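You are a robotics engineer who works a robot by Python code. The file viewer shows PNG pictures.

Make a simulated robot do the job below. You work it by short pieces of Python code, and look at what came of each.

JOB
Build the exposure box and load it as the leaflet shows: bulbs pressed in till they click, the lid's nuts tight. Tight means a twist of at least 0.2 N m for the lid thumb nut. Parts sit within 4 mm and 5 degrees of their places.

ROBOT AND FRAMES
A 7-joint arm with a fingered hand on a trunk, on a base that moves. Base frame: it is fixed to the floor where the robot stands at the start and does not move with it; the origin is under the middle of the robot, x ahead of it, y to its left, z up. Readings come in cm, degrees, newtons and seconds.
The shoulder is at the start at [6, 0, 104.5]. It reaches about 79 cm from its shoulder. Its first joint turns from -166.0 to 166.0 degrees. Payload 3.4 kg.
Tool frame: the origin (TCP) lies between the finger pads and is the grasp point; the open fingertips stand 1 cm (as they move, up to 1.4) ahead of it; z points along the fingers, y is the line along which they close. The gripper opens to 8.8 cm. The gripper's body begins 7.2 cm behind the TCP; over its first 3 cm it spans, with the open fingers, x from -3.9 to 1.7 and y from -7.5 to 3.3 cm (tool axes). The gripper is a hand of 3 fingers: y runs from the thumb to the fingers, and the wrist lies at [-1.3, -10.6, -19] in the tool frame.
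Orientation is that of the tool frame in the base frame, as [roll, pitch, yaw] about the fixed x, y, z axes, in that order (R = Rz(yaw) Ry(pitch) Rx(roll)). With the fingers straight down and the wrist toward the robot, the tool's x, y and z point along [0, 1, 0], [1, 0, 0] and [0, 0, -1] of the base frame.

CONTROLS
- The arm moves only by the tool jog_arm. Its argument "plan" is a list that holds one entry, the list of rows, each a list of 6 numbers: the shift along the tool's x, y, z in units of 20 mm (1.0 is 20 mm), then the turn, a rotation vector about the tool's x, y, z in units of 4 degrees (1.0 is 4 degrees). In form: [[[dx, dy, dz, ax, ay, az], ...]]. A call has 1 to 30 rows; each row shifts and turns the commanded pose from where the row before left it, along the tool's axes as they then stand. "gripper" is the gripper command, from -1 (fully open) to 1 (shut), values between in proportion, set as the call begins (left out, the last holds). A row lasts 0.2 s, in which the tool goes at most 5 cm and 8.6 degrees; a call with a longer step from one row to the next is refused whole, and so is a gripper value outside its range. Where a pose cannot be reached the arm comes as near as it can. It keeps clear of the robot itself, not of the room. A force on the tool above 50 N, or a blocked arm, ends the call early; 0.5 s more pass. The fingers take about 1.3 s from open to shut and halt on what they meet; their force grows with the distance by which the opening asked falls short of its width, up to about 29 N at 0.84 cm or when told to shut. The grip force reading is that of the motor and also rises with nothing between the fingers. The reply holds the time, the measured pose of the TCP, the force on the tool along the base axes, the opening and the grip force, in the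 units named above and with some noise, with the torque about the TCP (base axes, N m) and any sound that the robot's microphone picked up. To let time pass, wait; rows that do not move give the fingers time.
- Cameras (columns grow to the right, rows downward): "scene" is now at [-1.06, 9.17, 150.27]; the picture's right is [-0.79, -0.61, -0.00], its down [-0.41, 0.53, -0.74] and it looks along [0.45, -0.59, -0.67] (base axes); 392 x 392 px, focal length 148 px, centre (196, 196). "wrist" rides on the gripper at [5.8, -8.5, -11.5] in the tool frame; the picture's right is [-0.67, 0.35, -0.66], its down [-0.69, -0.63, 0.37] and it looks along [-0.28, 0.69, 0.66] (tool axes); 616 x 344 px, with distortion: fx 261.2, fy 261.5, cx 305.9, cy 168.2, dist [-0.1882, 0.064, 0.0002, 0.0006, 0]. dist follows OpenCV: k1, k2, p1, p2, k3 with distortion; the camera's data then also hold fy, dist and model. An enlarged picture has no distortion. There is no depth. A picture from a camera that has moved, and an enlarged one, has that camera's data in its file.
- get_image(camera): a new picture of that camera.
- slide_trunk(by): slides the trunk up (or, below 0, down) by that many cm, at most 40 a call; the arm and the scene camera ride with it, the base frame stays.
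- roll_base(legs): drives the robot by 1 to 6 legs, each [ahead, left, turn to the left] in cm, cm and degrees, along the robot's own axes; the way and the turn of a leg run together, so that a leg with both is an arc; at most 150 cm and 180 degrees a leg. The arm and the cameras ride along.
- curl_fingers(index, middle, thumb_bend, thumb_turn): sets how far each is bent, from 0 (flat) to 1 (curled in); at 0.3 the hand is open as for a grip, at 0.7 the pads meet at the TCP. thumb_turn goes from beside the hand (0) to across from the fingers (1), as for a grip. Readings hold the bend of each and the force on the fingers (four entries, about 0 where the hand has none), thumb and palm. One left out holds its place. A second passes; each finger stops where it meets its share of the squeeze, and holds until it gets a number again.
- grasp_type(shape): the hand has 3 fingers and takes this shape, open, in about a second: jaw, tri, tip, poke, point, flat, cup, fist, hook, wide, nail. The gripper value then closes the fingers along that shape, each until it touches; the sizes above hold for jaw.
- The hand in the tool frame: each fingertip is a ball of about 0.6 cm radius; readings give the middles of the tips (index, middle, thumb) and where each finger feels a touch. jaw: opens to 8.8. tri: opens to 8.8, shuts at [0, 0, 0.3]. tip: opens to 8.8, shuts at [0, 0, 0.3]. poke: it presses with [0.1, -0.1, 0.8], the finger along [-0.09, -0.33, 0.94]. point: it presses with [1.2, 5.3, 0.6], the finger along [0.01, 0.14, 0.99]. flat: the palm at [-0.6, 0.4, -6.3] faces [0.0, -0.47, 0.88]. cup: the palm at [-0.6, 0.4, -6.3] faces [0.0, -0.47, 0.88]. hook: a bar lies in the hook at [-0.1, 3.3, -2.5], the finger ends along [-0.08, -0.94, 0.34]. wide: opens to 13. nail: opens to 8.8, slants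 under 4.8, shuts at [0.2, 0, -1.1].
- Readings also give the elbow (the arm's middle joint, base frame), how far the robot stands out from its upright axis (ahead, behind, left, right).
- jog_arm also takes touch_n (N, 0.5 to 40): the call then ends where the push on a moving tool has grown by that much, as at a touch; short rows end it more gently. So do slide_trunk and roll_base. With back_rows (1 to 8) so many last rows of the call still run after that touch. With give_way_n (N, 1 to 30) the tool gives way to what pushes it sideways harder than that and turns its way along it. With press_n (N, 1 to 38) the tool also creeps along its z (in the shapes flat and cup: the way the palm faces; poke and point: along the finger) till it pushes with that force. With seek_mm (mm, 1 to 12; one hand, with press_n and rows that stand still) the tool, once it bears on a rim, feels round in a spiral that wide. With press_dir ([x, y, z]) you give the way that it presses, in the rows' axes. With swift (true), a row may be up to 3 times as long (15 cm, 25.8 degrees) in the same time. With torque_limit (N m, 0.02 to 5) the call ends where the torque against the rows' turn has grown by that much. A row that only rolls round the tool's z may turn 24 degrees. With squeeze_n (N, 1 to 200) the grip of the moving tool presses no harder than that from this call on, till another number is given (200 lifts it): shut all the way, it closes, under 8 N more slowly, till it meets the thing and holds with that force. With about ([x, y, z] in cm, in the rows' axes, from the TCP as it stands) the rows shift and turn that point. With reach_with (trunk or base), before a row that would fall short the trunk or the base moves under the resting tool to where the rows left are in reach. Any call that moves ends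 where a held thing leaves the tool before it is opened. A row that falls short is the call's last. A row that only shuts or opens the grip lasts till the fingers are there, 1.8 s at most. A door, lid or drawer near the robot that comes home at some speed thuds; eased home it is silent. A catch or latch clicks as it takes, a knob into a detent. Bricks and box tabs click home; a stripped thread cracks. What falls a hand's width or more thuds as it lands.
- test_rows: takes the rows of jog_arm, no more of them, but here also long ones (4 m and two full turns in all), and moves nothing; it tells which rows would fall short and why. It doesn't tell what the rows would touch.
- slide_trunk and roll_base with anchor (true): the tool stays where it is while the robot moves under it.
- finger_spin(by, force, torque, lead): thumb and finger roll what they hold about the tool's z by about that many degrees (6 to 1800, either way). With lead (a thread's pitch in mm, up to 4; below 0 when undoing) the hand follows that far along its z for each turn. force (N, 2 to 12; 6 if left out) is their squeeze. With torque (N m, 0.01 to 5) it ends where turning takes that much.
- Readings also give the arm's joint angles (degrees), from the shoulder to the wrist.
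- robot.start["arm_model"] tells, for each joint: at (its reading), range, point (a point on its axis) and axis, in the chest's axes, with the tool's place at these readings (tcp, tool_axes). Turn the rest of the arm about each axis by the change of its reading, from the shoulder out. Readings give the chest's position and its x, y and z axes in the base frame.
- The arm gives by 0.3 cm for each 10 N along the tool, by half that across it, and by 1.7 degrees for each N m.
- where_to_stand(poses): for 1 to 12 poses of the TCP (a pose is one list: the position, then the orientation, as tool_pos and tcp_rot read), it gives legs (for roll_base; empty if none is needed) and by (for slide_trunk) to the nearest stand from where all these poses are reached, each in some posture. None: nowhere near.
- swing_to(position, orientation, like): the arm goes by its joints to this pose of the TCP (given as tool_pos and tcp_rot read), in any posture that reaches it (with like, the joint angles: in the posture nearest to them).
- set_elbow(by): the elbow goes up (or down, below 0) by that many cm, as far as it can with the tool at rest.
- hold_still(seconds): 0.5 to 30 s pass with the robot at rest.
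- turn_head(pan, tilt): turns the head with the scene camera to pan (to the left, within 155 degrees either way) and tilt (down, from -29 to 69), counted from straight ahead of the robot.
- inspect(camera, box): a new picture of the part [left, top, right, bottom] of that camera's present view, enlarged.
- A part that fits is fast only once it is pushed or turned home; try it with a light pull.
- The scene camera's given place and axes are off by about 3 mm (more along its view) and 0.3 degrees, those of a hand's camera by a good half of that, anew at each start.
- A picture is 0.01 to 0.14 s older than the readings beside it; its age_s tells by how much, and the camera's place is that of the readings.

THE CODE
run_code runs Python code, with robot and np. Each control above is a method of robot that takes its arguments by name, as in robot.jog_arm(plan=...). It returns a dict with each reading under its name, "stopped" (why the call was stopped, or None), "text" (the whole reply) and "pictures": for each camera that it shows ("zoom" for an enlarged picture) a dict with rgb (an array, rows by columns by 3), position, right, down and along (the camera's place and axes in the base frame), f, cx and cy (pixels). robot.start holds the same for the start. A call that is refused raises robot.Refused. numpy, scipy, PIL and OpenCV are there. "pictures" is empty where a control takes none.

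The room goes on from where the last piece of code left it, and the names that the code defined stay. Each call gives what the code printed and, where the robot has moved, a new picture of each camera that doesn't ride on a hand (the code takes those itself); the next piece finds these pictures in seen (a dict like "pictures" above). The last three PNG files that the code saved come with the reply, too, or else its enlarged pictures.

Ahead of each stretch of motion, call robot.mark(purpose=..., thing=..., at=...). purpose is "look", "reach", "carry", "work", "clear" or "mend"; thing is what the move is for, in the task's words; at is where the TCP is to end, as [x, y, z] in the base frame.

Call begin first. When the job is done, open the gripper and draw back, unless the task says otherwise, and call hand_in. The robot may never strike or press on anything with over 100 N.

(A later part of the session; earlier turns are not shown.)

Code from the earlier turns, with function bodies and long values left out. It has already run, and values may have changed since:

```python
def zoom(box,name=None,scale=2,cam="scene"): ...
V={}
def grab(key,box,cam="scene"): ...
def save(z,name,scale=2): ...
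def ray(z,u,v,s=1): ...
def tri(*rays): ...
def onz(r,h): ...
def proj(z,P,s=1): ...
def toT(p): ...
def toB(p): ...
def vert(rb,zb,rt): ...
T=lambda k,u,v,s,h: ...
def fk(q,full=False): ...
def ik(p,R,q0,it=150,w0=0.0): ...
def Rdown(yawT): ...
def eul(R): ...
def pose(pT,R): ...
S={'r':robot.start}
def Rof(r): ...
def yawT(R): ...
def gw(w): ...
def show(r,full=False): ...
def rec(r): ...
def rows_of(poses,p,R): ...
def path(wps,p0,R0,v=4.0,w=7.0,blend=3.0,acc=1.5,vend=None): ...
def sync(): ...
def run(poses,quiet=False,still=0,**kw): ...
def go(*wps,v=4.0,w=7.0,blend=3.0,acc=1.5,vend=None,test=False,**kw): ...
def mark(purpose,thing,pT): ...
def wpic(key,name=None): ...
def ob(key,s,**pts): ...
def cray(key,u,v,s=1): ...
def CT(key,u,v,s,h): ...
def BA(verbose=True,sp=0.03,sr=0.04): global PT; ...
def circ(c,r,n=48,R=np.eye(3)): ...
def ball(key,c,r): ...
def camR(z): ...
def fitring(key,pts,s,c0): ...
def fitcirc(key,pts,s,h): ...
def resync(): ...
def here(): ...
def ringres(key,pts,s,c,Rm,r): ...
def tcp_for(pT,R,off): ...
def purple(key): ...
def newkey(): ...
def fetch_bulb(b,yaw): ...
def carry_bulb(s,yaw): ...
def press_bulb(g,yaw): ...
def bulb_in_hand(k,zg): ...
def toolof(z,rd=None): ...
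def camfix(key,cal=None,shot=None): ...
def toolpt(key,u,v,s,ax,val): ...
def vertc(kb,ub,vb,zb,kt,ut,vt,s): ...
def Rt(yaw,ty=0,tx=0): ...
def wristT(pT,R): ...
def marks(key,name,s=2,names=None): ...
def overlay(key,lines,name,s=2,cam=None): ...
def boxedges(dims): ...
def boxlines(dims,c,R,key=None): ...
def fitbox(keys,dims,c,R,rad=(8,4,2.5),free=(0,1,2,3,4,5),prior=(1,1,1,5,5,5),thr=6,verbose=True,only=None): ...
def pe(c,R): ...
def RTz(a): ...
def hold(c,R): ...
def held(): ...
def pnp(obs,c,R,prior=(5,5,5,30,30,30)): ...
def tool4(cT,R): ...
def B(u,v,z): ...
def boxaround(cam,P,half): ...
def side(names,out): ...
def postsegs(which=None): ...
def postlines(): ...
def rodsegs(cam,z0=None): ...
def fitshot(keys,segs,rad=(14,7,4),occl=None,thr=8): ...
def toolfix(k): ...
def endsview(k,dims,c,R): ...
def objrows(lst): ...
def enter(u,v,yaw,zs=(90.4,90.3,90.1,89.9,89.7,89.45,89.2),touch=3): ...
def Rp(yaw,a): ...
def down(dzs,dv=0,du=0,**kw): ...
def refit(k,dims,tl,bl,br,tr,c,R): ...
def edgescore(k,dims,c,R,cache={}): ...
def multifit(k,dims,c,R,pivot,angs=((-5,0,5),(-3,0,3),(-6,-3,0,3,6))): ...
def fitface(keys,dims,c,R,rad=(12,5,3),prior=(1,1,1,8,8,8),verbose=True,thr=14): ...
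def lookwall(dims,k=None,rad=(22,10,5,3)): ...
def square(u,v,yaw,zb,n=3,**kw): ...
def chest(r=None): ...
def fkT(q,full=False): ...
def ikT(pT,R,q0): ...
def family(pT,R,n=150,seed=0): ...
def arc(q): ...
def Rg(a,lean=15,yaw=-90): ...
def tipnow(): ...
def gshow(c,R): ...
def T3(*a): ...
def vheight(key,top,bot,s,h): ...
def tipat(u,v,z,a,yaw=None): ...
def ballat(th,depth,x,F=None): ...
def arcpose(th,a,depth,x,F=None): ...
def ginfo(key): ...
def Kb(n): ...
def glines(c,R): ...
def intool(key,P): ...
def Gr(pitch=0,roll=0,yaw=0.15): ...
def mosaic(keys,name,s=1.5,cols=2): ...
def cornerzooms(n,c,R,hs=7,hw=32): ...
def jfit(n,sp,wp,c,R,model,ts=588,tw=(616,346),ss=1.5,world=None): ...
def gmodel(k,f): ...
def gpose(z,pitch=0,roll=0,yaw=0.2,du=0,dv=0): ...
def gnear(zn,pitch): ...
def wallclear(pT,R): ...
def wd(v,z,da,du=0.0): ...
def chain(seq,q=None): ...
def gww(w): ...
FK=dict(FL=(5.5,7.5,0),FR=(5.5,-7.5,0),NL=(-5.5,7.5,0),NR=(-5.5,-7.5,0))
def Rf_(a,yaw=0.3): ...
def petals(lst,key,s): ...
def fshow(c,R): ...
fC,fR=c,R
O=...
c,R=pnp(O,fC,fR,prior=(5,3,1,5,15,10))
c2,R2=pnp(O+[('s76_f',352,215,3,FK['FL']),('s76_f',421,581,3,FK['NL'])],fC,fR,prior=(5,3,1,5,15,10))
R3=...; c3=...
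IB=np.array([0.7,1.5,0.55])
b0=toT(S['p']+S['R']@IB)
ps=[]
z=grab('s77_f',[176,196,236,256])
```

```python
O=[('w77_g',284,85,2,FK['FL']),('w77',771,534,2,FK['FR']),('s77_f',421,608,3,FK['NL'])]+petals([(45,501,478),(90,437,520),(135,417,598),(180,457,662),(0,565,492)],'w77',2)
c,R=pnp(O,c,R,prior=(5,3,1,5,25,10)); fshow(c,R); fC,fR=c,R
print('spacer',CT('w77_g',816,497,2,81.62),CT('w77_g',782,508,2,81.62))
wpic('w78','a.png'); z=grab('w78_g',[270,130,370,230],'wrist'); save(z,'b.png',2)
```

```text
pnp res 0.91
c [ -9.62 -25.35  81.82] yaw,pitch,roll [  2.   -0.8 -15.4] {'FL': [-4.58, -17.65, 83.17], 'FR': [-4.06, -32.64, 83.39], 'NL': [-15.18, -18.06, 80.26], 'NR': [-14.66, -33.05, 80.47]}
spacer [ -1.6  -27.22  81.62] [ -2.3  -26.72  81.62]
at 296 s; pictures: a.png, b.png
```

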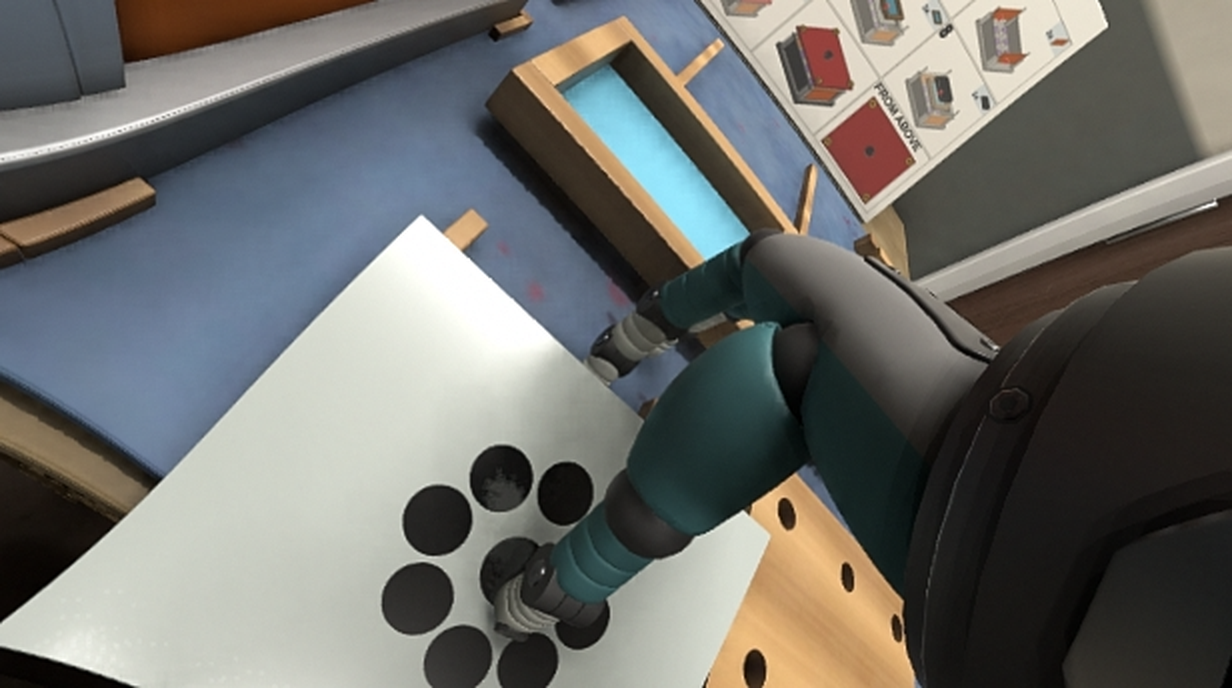

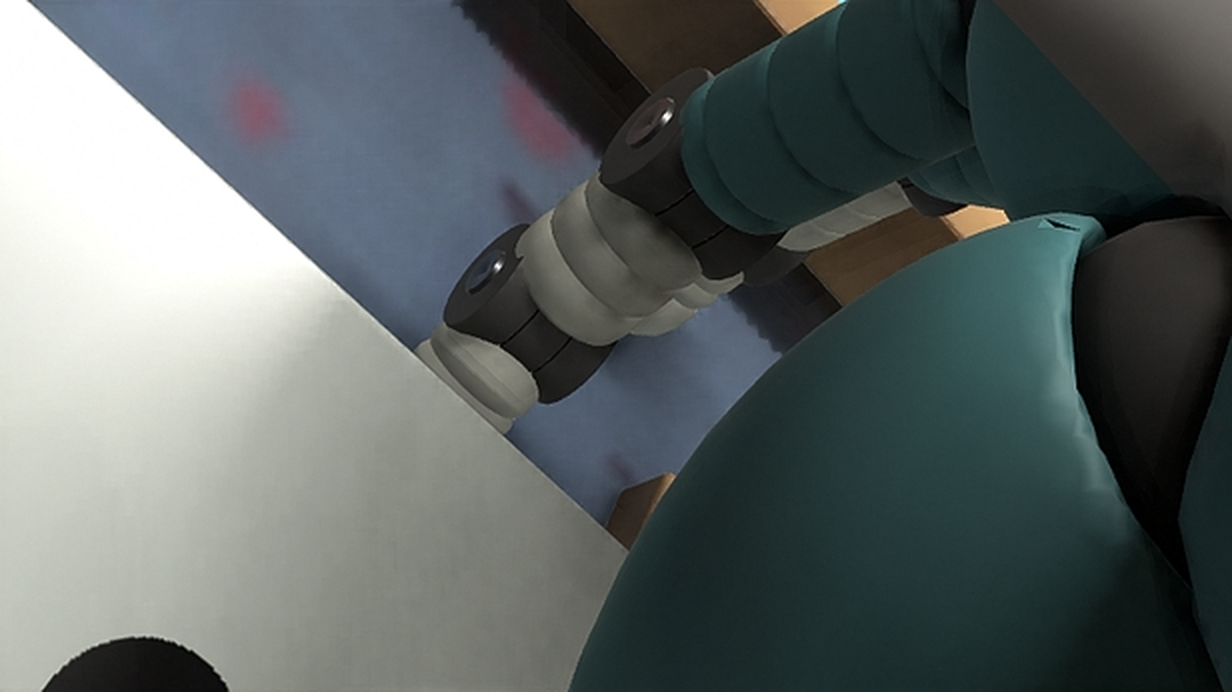

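```python
mark('reach','film',(-5.3,-25,82.9))
rec(robot.curl_fingers(index=0.69,middle=0.68)); show(S['r']); print(S['r']['fingertips'],S['r']['finger forces'],S['r']['bend'])
if S['r']['bend'][1]<0.64:
    run([],still=4); print(S['r']['fingertips'],S['r']['finger forces'],S['r']['bend'])
print(tipnow())
wpic('w79','a.png'); z=grab('w79_g',[260,130,370,240],'wrist'); save(z,'b.png',2)
```

```text
t297.5 T [ -4.75 -24.9   82.11] yaw 0.5 z [-0.012, -0.0, -1.0] F [ 0.48 -0.33  2.2 ] M [-0.01 -0.07  0.03] w 4.86 gf 1.1 stop: None | mean force: [-0.37, 0.27, 1.5] / touch: [-, [-0.73, 3.99, 1.2], [-0.56, -5.31, 0.45]]
[[0.45, 0.76, 0.23], [-1.15, 3.83, 0.5], [-0.66, -5.47, -0.2]] [0.0, 2.2, 0.0, 0.0, 0.7, 0.0] [0.69, 0.4, 0.21, 1.0]
t298.4 T [ -4.75 -24.9   82.11] yaw 0.5 z [-0.01, -0.0, -1.0] F [0.19 1.51 2.3 ] M [-0.03 -0.06 -0.01] w 4.8 gf 1.7 stop: None | mean force: [0.5, 0.2, 2.74] / touch: [-, [-0.73, 3.99, 1.22], [-0.62, -5.27, 0.4]] / joints allow a turn about the tool's z of: [200.0, -340.0]
[[0.45, 0.76, 0.23], [-1.15, 3.83, 0.5], [-0.66, -5.47, -0.2]] [0.0, 2.1, 0.1, 0.0, 0.8, 0.1] [0.69, 0.4, 0.21, 1.0]
[array([ -3.99, -24.45,  81.87]), array([ -0.91, -26.02,  81.57]), array([-10.21, -25.61,  82.37])]
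at 298 s; pictures: scene, a.png, b.png
```

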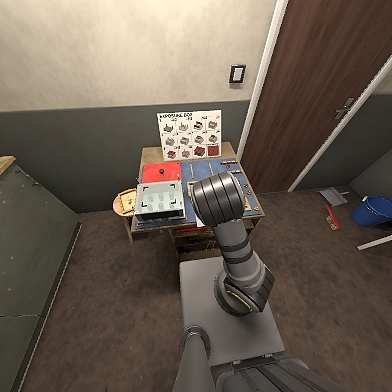

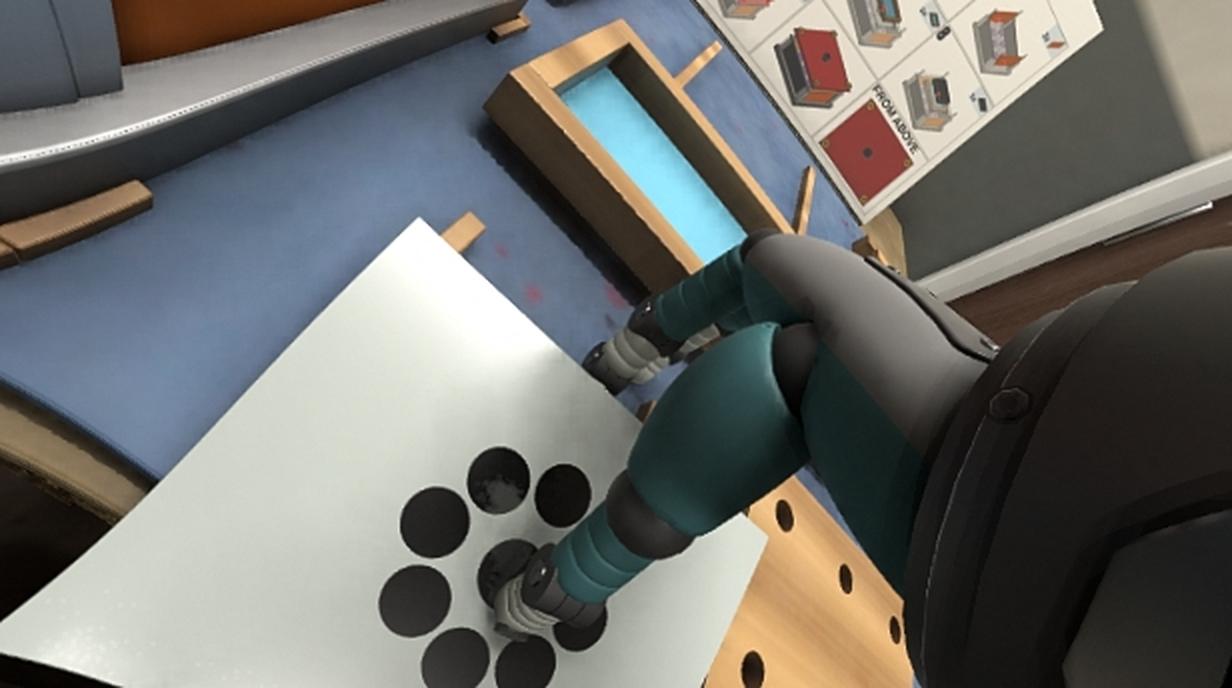

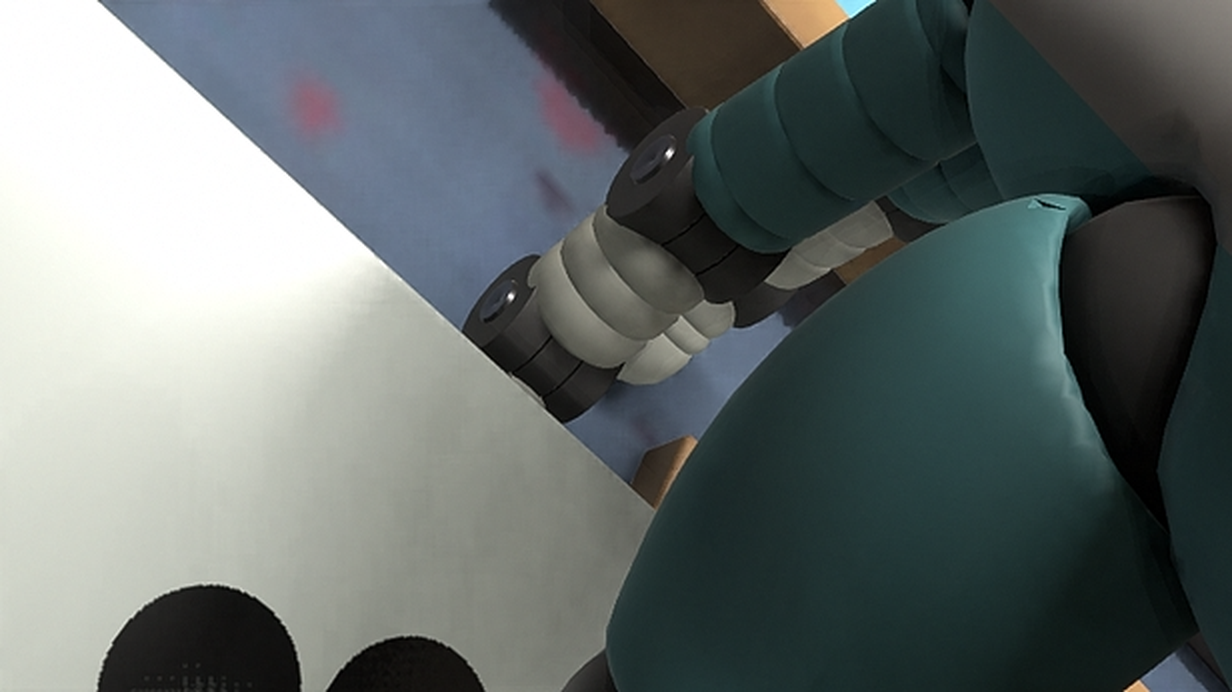

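```python
resync(); TB=np.array([-0.6,-5.3,0.8]); b0=toT(S['p']+S['R']@TB)
ps=[(toB(tcp_for(b0-[0,0,dz],Rf_(a,0.6),TB)),Rf_(a,0.6)) for a,dz in ((90.7,0.02),(91.9,0.04))]
run(ps,squeeze_n=10); print(S['r']['finger forces'])
rec(robot.curl_fingers(index=0.72,middle=0.705)); show(S['r']); print(S['r']['fingertips'],S['r']['finger forces'],S['r']['bend'])
print(tipnow())
wpic('w80','a.png'); z=grab('w80_g',[260,130,370,240],'wrist'); save(z,'b.png',2)
```

```text
t299.5 T [ -4.79 -25.01  82.23] yaw 0.4 z [0.024, 0.0, -1.0] F [-0.41  0.91  2.5 ] M [-0.01  0.09  0.02] w 4.8 gf 1.4 stop: None | touch: [-, -, [-0.7, -5.35, 0.29]] / joints allow a turn about the tool's z of: [210.0, -340.0]
[0.0, 0.0, 0.1, 0.0, 2.2, 0.0]
t300.7 T [ -4.77 -24.98  82.22] yaw 0.4 z [0.024, 0.0, -1.0] F [0.6 0.6 1.6] M [ 0.    0.12 -0.02] w 4.25 gf 1.8 stop: None | mean force: [0.5, 0.4, 1.95] / touch: [[0.47, 0.38, -1.01], -, [-0.7, -5.36, 0.32]]
[[0.41, 0.14, 0.16], [-0.94, 2.03, 0.59], [-0.71, -5.43, -0.24]] [1.5, 0.0, 0.0, 0.1, 2.1, 0.1] [0.72, 0.55, 0.19, 1.0]
[array([ -4.63, -24.57,  82.06]), array([ -2.72, -25.91,  81.68]), array([-10.2 , -25.73,  82.33])]
at 301 s; pictures: scene, a.png, b.png
```

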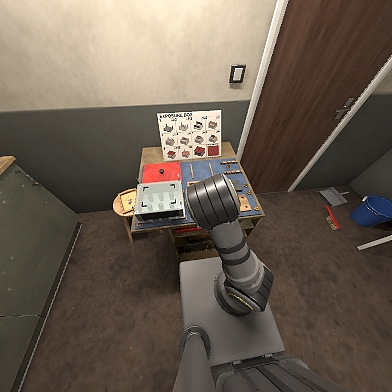

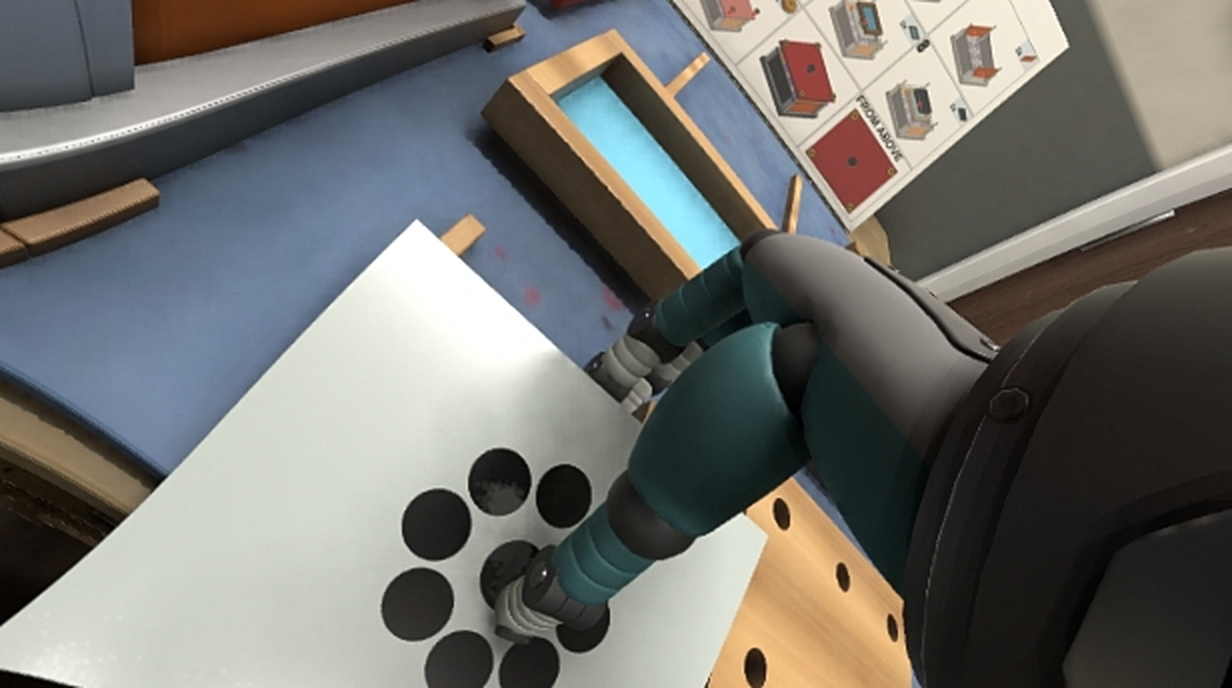

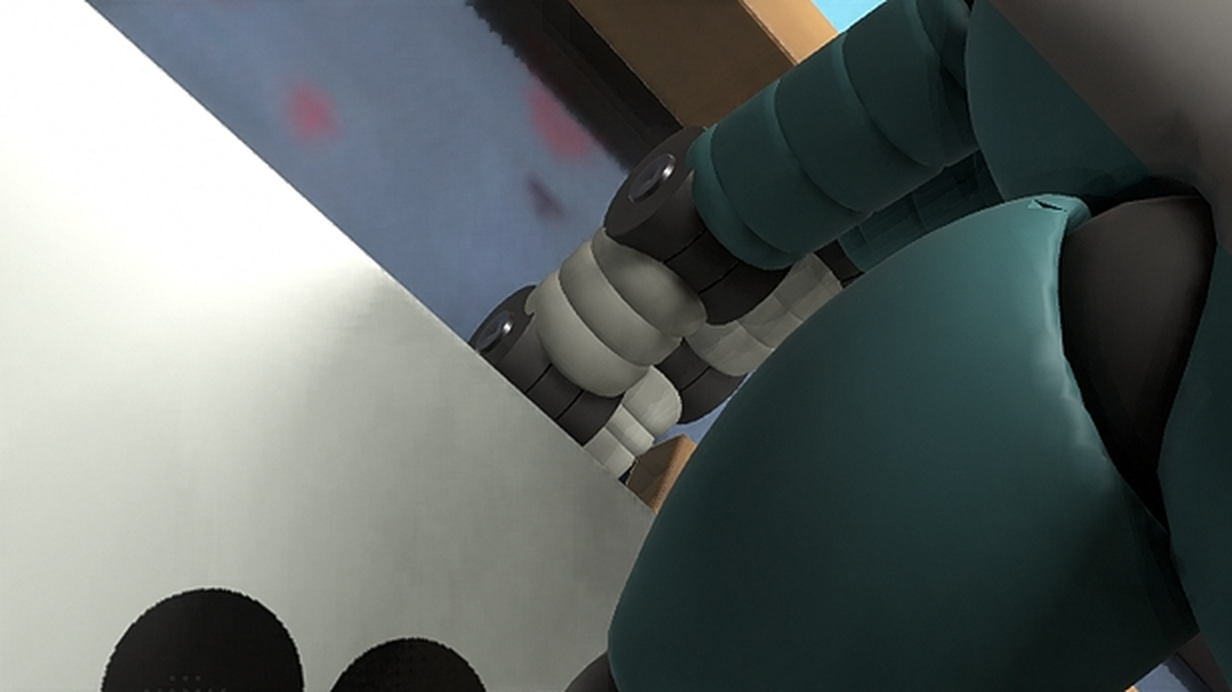

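```python
resync(); BALL=np.array([-0.2,0.45,0.3]); b0=toT(S['p']+S['R']@BALL); print(b0)
def fb(a,u,z,v=None,yaw=0.6): 
    R_=Rf_(a,yaw); return toB(tcp_for((u,b0[1] if v is None else v,z),R_,BALL)),R_
mark('reach','film',toT(fb(35,-5.7,82.4)[0]))
run([fb(91.8,b0[0]+0.12,b0[2]),fb(91,b0[0]+0.22,b0[2]+0.02),fb(88,-4.1,82.0),fb(83,-4.18,82.03),fb(76,-4.33,82.06),fb(68,-4.55,82.1),fb(61,-4.8,82.14),fb(57,-4.92,82.16)],still=1)
print(S['r']['fingertips'],S['r']['finger forces'],S['r']['bend'],tipnow())
wpic('w81','a.png'); z=grab('w81_g',[240,130,370,250],'wrist'); save(z,'b.png',2)
z=grab('s81_f',[176,196,236,256]); save(z,'c.png',3)
```

```text
[ -4.35 -25.22  81.93]
t302.8 T [ -4.6  -24.79  82.3 ] yaw 0.5 z [-0.056, 0.001, -0.998] F [ 0.64  0.29 -0.8 ] M [ 0.01  0.02 -0.01] w 4.26 gf 0.1 stop: stopped in row 5: the held thing left the tool; the commanded pose is now the measured one | joints allow a turn about the tool's z of: [200.0, -10.0] / stopped in row 5: the held thing left the tool; the commanded pose is now the measured one
[[0.5, 0.19, 0.09], [-1.02, 1.52, 0.56], [-0.55, -5.43, -0.17]] [0.0, 0.2, 0.0, 0.0, 0.0, 0.0] [0.72, 0.6, 0.2, 1.0] [array([ -4.42, -24.29,  82.2 ]), array([ -3.1 , -25.8 ,  81.65]), array([-10.01, -25.39,  82.77])]
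at 303 s; pictures: scene, a.png, b.png, c.png
```

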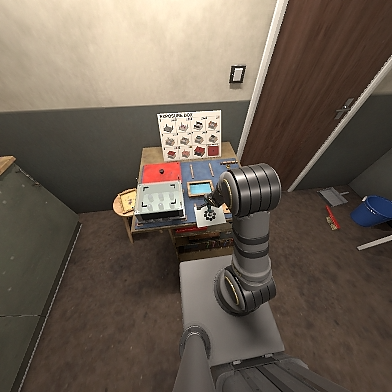

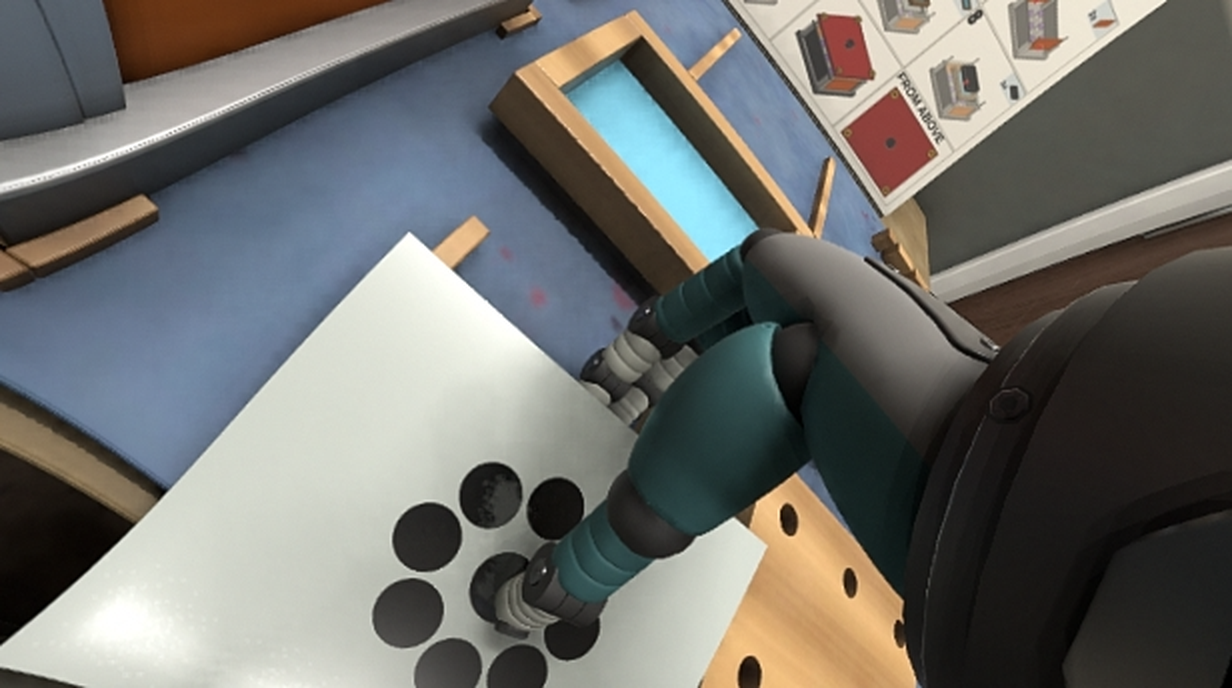

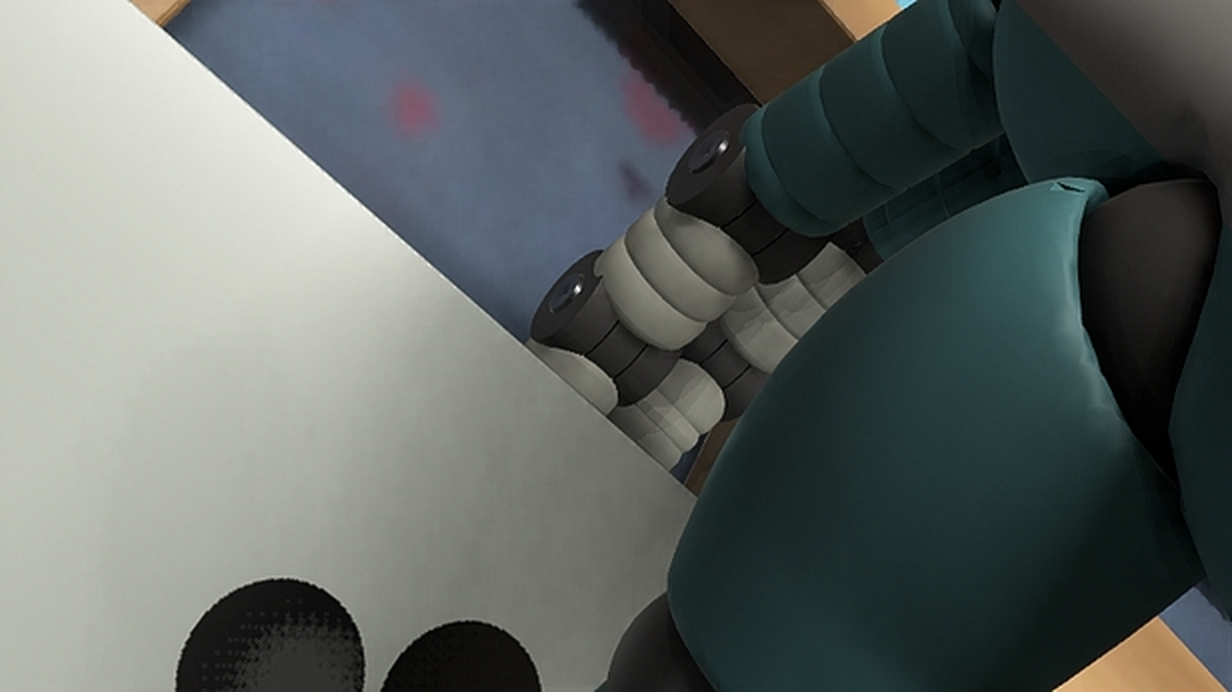

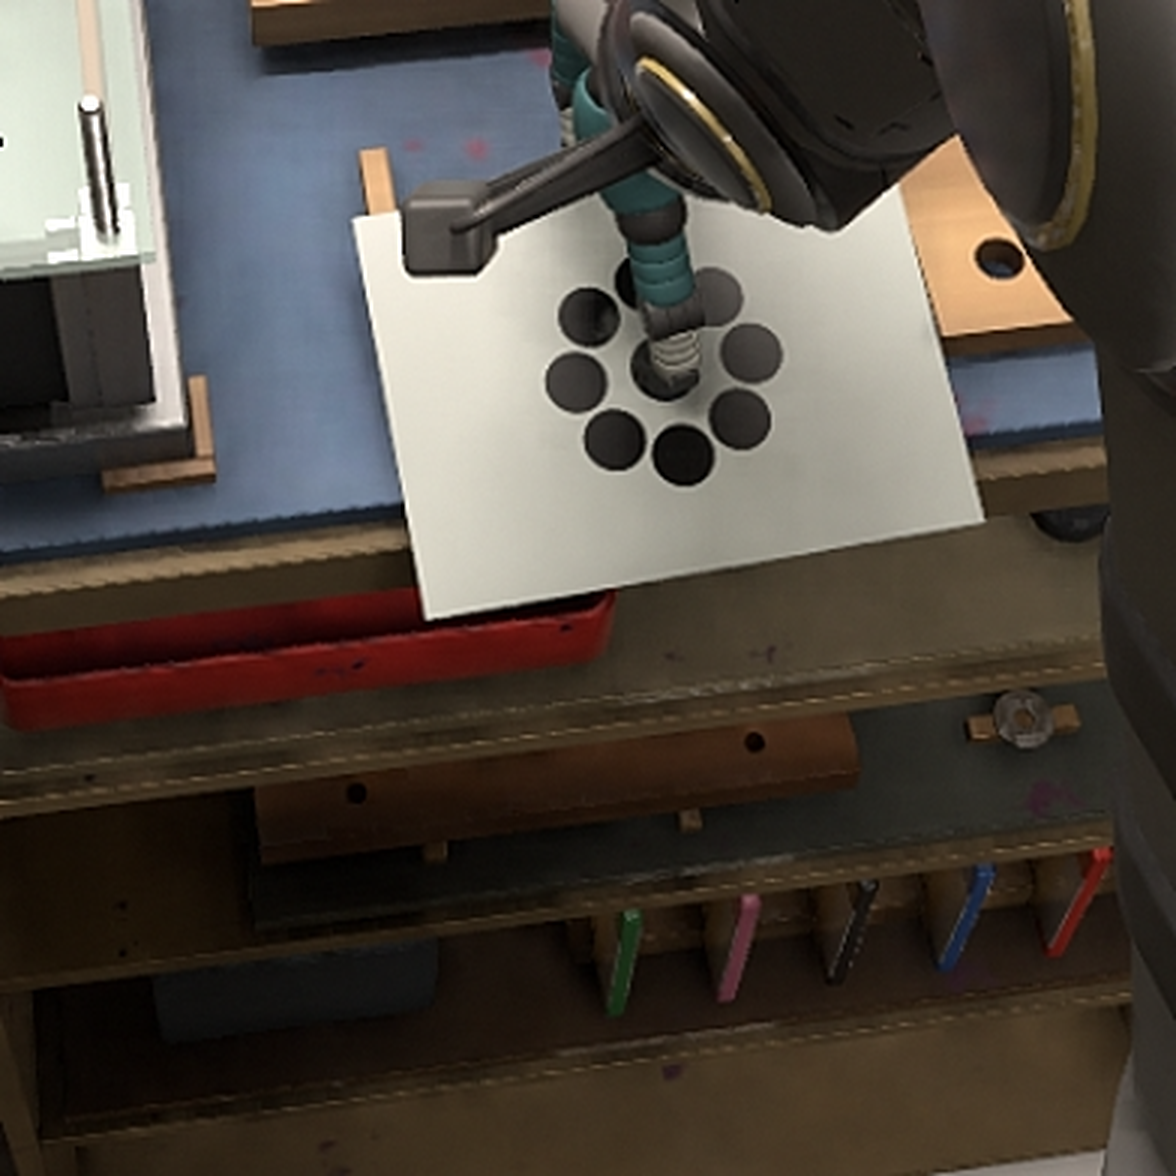

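```python
O=[('w81',409,232,2,FK['FL']),('w81',768,545,2,FK['FR']),('s81_f',426,619,3,FK['NL']),('s81_f',354,218,3,FK['FL']),('s81_f',984,519,3,FK['NR'])]+petals([(45,491,494),(90,427,536),(135,408,612),(0,556,507)],'w81',2)
c,R=pnp(O,fC,fR,prior=(5,3,1,5,25,10)); fshow(c,R); fC,fR=c,R
p,Rr=toolof(V['w81'])
print('tips in film frame',[(R.T@(p+Rr@np.array(t)-c)).round(2) for t in S['r']['fingertips']],S['r']['joint angles'])
print('idx DIP',toolpt('w81_g',567,293,2,0,1.05),'PIP',toolpt('w81_g',710,152,2,0,1.15))
```

```text
pnp res 0.87
c [ -9.71 -25.34  81.7 ] yaw,pitch,roll [  2.8  -1.2 -16.2] {'FL': [-4.8, -17.56, 83.07], 'FR': [-4.08, -32.54, 83.4], 'NL': [-15.35, -18.14, 80.01], 'NR': [-14.62, -33.11, 80.33]}
tips in film frame [array([ 5.25,  0.71, -0.97]), array([ 6.28, -0.85, -1.87]), array([-0.01, -0.14,  1.13])] [-14.9, 21.4, -13.9, 131.5, -28.7, -6.9, 32.7]
idx DIP [ 1.05  1.36 -0.47] PIP [ 1.15  2.61 -2.21]
at 303 s; pictures: none, as the robot has not moved
```

```python
rec(robot.curl_fingers(index=0.695,middle=0.70)); print(S['r']['fingertips'],S['r']['finger forces'],S['r']['bend'])
resync(); tp=np.array(S['r']['fingertips']); BALL=(tp[0]+tp[1])/2; b0=toT(S['p']+S['R']@BALL); print(BALL,b0)
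assert abs(tp[0][1]-tp[1][1])<0.45
vv=-25.15
run([fb(83,-4.0,81.97,yaw=1),fb(76,-4.2,82.0,vv,1.5),fb(69,-4.45,82.0,vv,2),fb(62,-4.75,82.02,vv,2.5),fb(55,-5.0,82.05,vv,2.8),fb(50,-5.2,82.1,vv,2.8)],still=1)
print(S['r']['fingertips'],S['r']['finger forces'],S['r']['bend'],tipnow(),S['r']['joint angles'])
wpic('w82','a.png'); z=grab('w82_g',[240,130,370,250],'wrist'); save(z,'b.png',2)
z=grab('s82_f',[176,196,236,256]); save(z,'c.png',3)
```

```text
[[0.51, 0.67, 0.32], [-0.82, 0.6, 0.27], [-0.55, -5.43, -0.17]] [0.0, 0.1, 0.1, 0.1, 0.1, 0.0] [0.7, 0.7, 0.2, 1.0]
[-0.15  0.64  0.3 ] [ -3.92 -25.05  81.93]
t305.5 T [ -5.59 -25.06  82.71] yaw 2.8 z [-0.639, -0.031, -0.768] F [-0.17  0.14 -0.1 ] M [0.   0.01 0.  ] w 4.77 gf 0.1 stop: None | joints allow a turn about the tool's z of: [110.0, -110.0]
[[0.6, 0.68, 0.24], [-0.82, 0.6, 0.27], [-0.55, -5.43, -0.17]] [0.0, 0.1, 0.0, 0.1, 0.0, 0.0] [0.69, 0.7, 0.2, 1.0] [array([ -5.25, -24.44,  82.09]), array([ -5.26, -25.86,  82.12]), array([ -9.62, -25.8 ,  86.32])] [20.5, 39.4, 26.9, 98.7, -21.9, 50.1, 13.8]
at 305 s; pictures: scene, a.png, b.png, c.png
```

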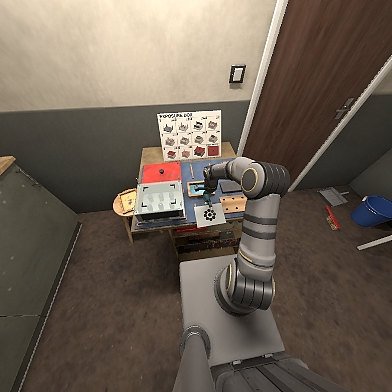

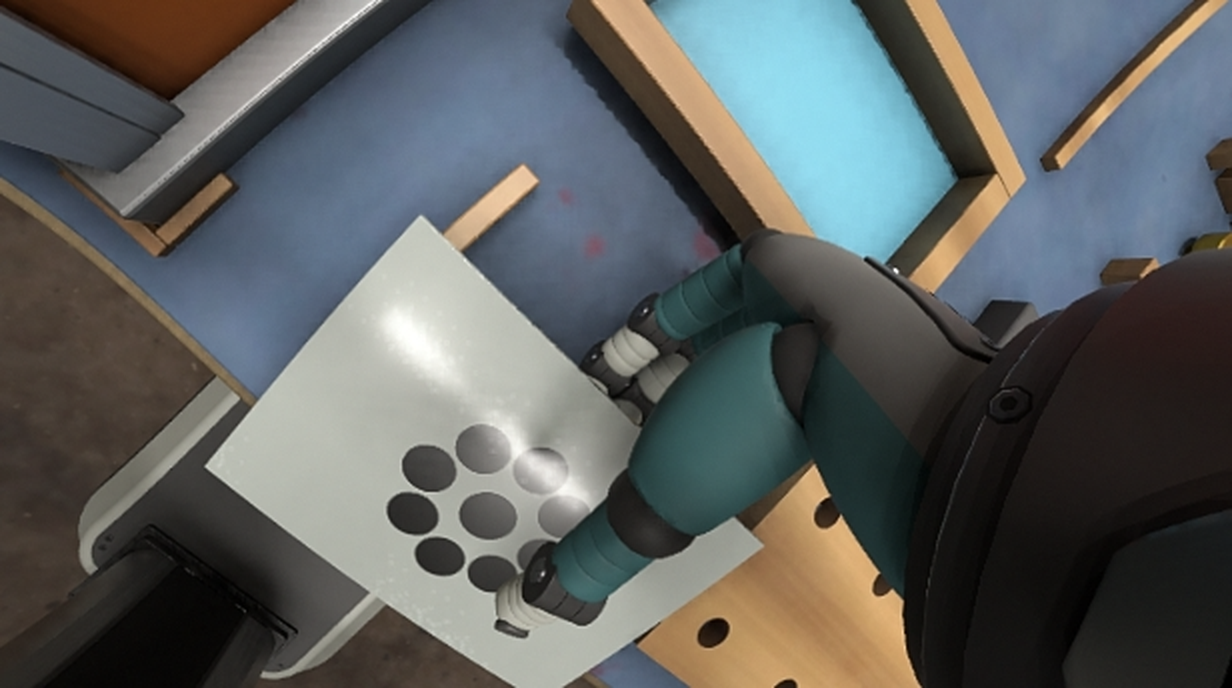

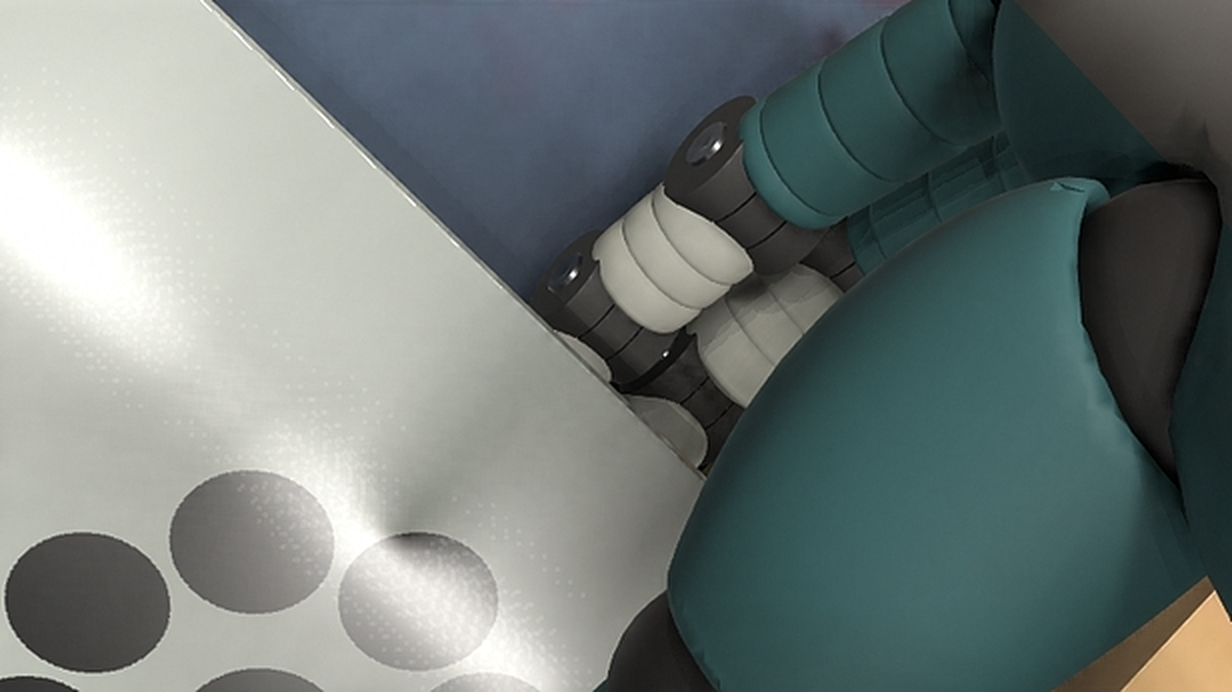

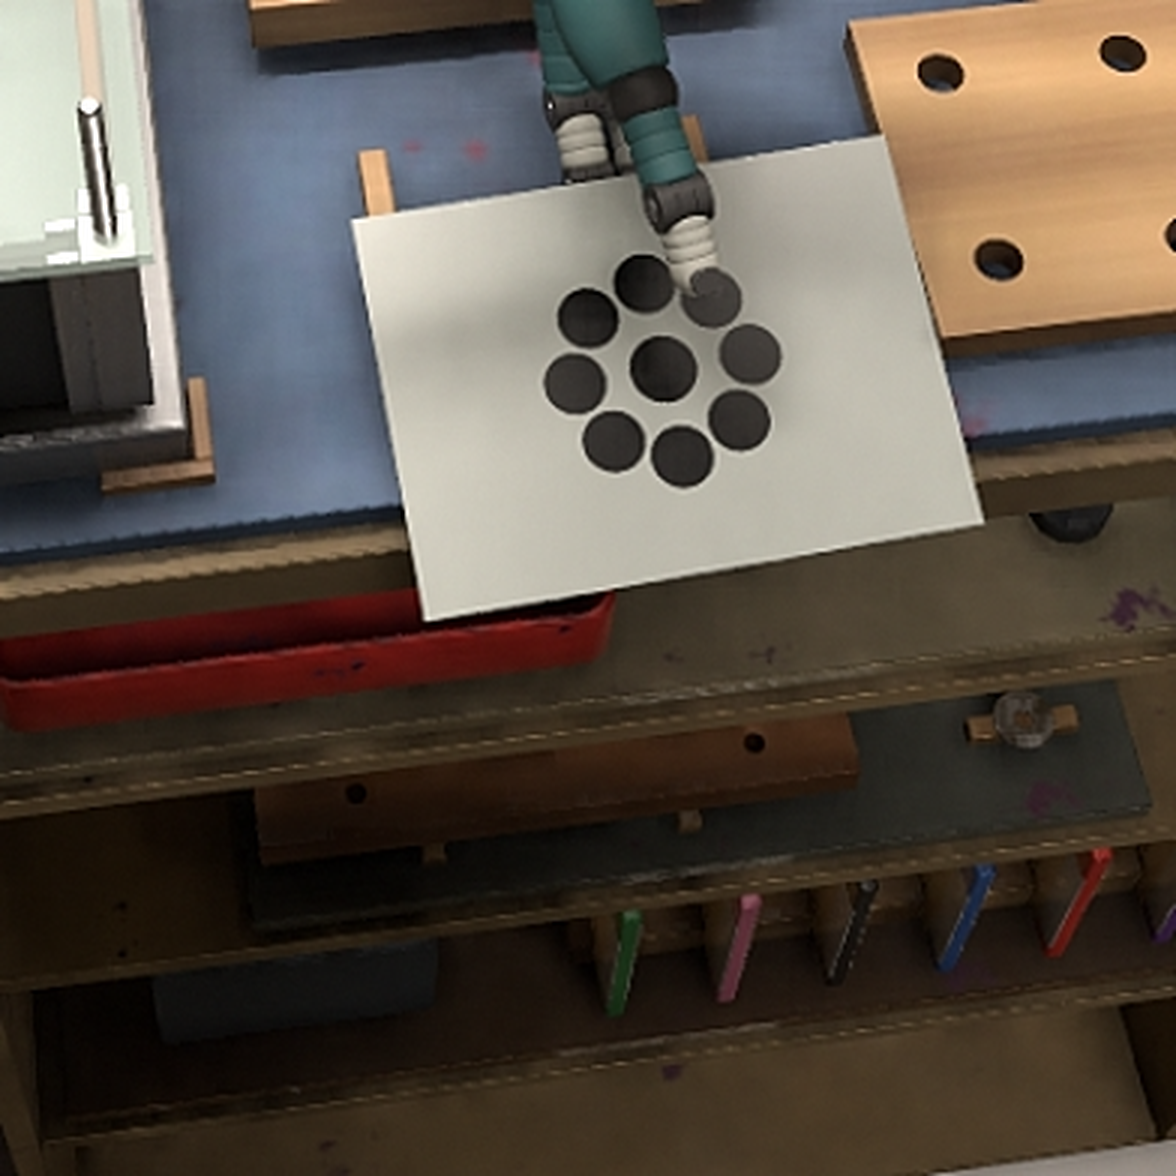

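```python
run([fb(47,-5.5,82.1,vv,2.8),fb(43,-5.62,82.16,vv,2.8),fb(39,-5.6,82.24,vv,2.8),fb(36,-5.55,82.3,vv,2.8)],squeeze_n=9)
print(S['r']['finger forces'],tipnow())
rec(robot.curl_fingers(index=0.705,middle=0.705,thumb_bend=0.75)); print(S['r']['fingertips'],S['r']['finger forces'],S['r']['bend'])
for i in range(3):
    if S['r']['finger forces'][4]>3: break
    run([],still=3,quiet=True); print(S['r']['fingertips'],S['r']['finger forces'],S['r']['bend'])
show(S['r'])
wpic('w83','a.png'); z=grab('w83_g',[240,150,370,270],'wrist'); save(z,'b.png',2)
z=grab('s83_f',[176,196,236,256]); save(z,'c.png',3)
```

```text
t306.8 T [ -5.68 -25.07  82.97] yaw 2.7 z [-0.805, -0.032, -0.592] F [-0.65 -0.51 -0.9 ] M [-0.01 -0.02  0.01] w 4.77 gf 0.0 stop: None | joints allow a turn about the tool's z of: [90.0, -90.0]
[0.0, 0.2, 0.0, 0.0, 0.0, 0.0] [array([ -5.5 , -24.46,  82.28]), array([ -5.51, -25.88,  82.32]), array([ -8.73, -25.76,  87.44])]
[[0.54, 0.59, 0.33], [-0.82, 0.6, 0.27], [-0.13, -1.37, 0.25]] [0.0, 0.1, 0.1, 0.0, 0.0, 0.0] [0.69, 0.7, 0.66, 1.0]
[[0.37, 0.64, 0.42], [-1.06, 0.69, 0.38], [0.07, -0.44, 0.05]] [2.9, 2.7, 0.0, 0.0, 6.3, 0.0] [0.68, 0.69, 0.72, 1.0]
t309.0 T [ -5.68 -25.04  82.99] yaw 2.8 z [-0.806, -0.033, -0.591] F [0.37 0.39 0.5 ] M [0.02 0.02 0.02] w 0.0 gf 5.7 stop: None | mean force: [-0.22, 0.18, 0.25] / touch: [[0.44, 0.32, 0.2], [-1.05, 0.3, 0.23], [-0.05, -0.01, 0.35]] / joints allow a turn about the tool's z of: [90.0, -90.0]
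at 309 s; pictures: scene, a.png, b.png, c.png
```

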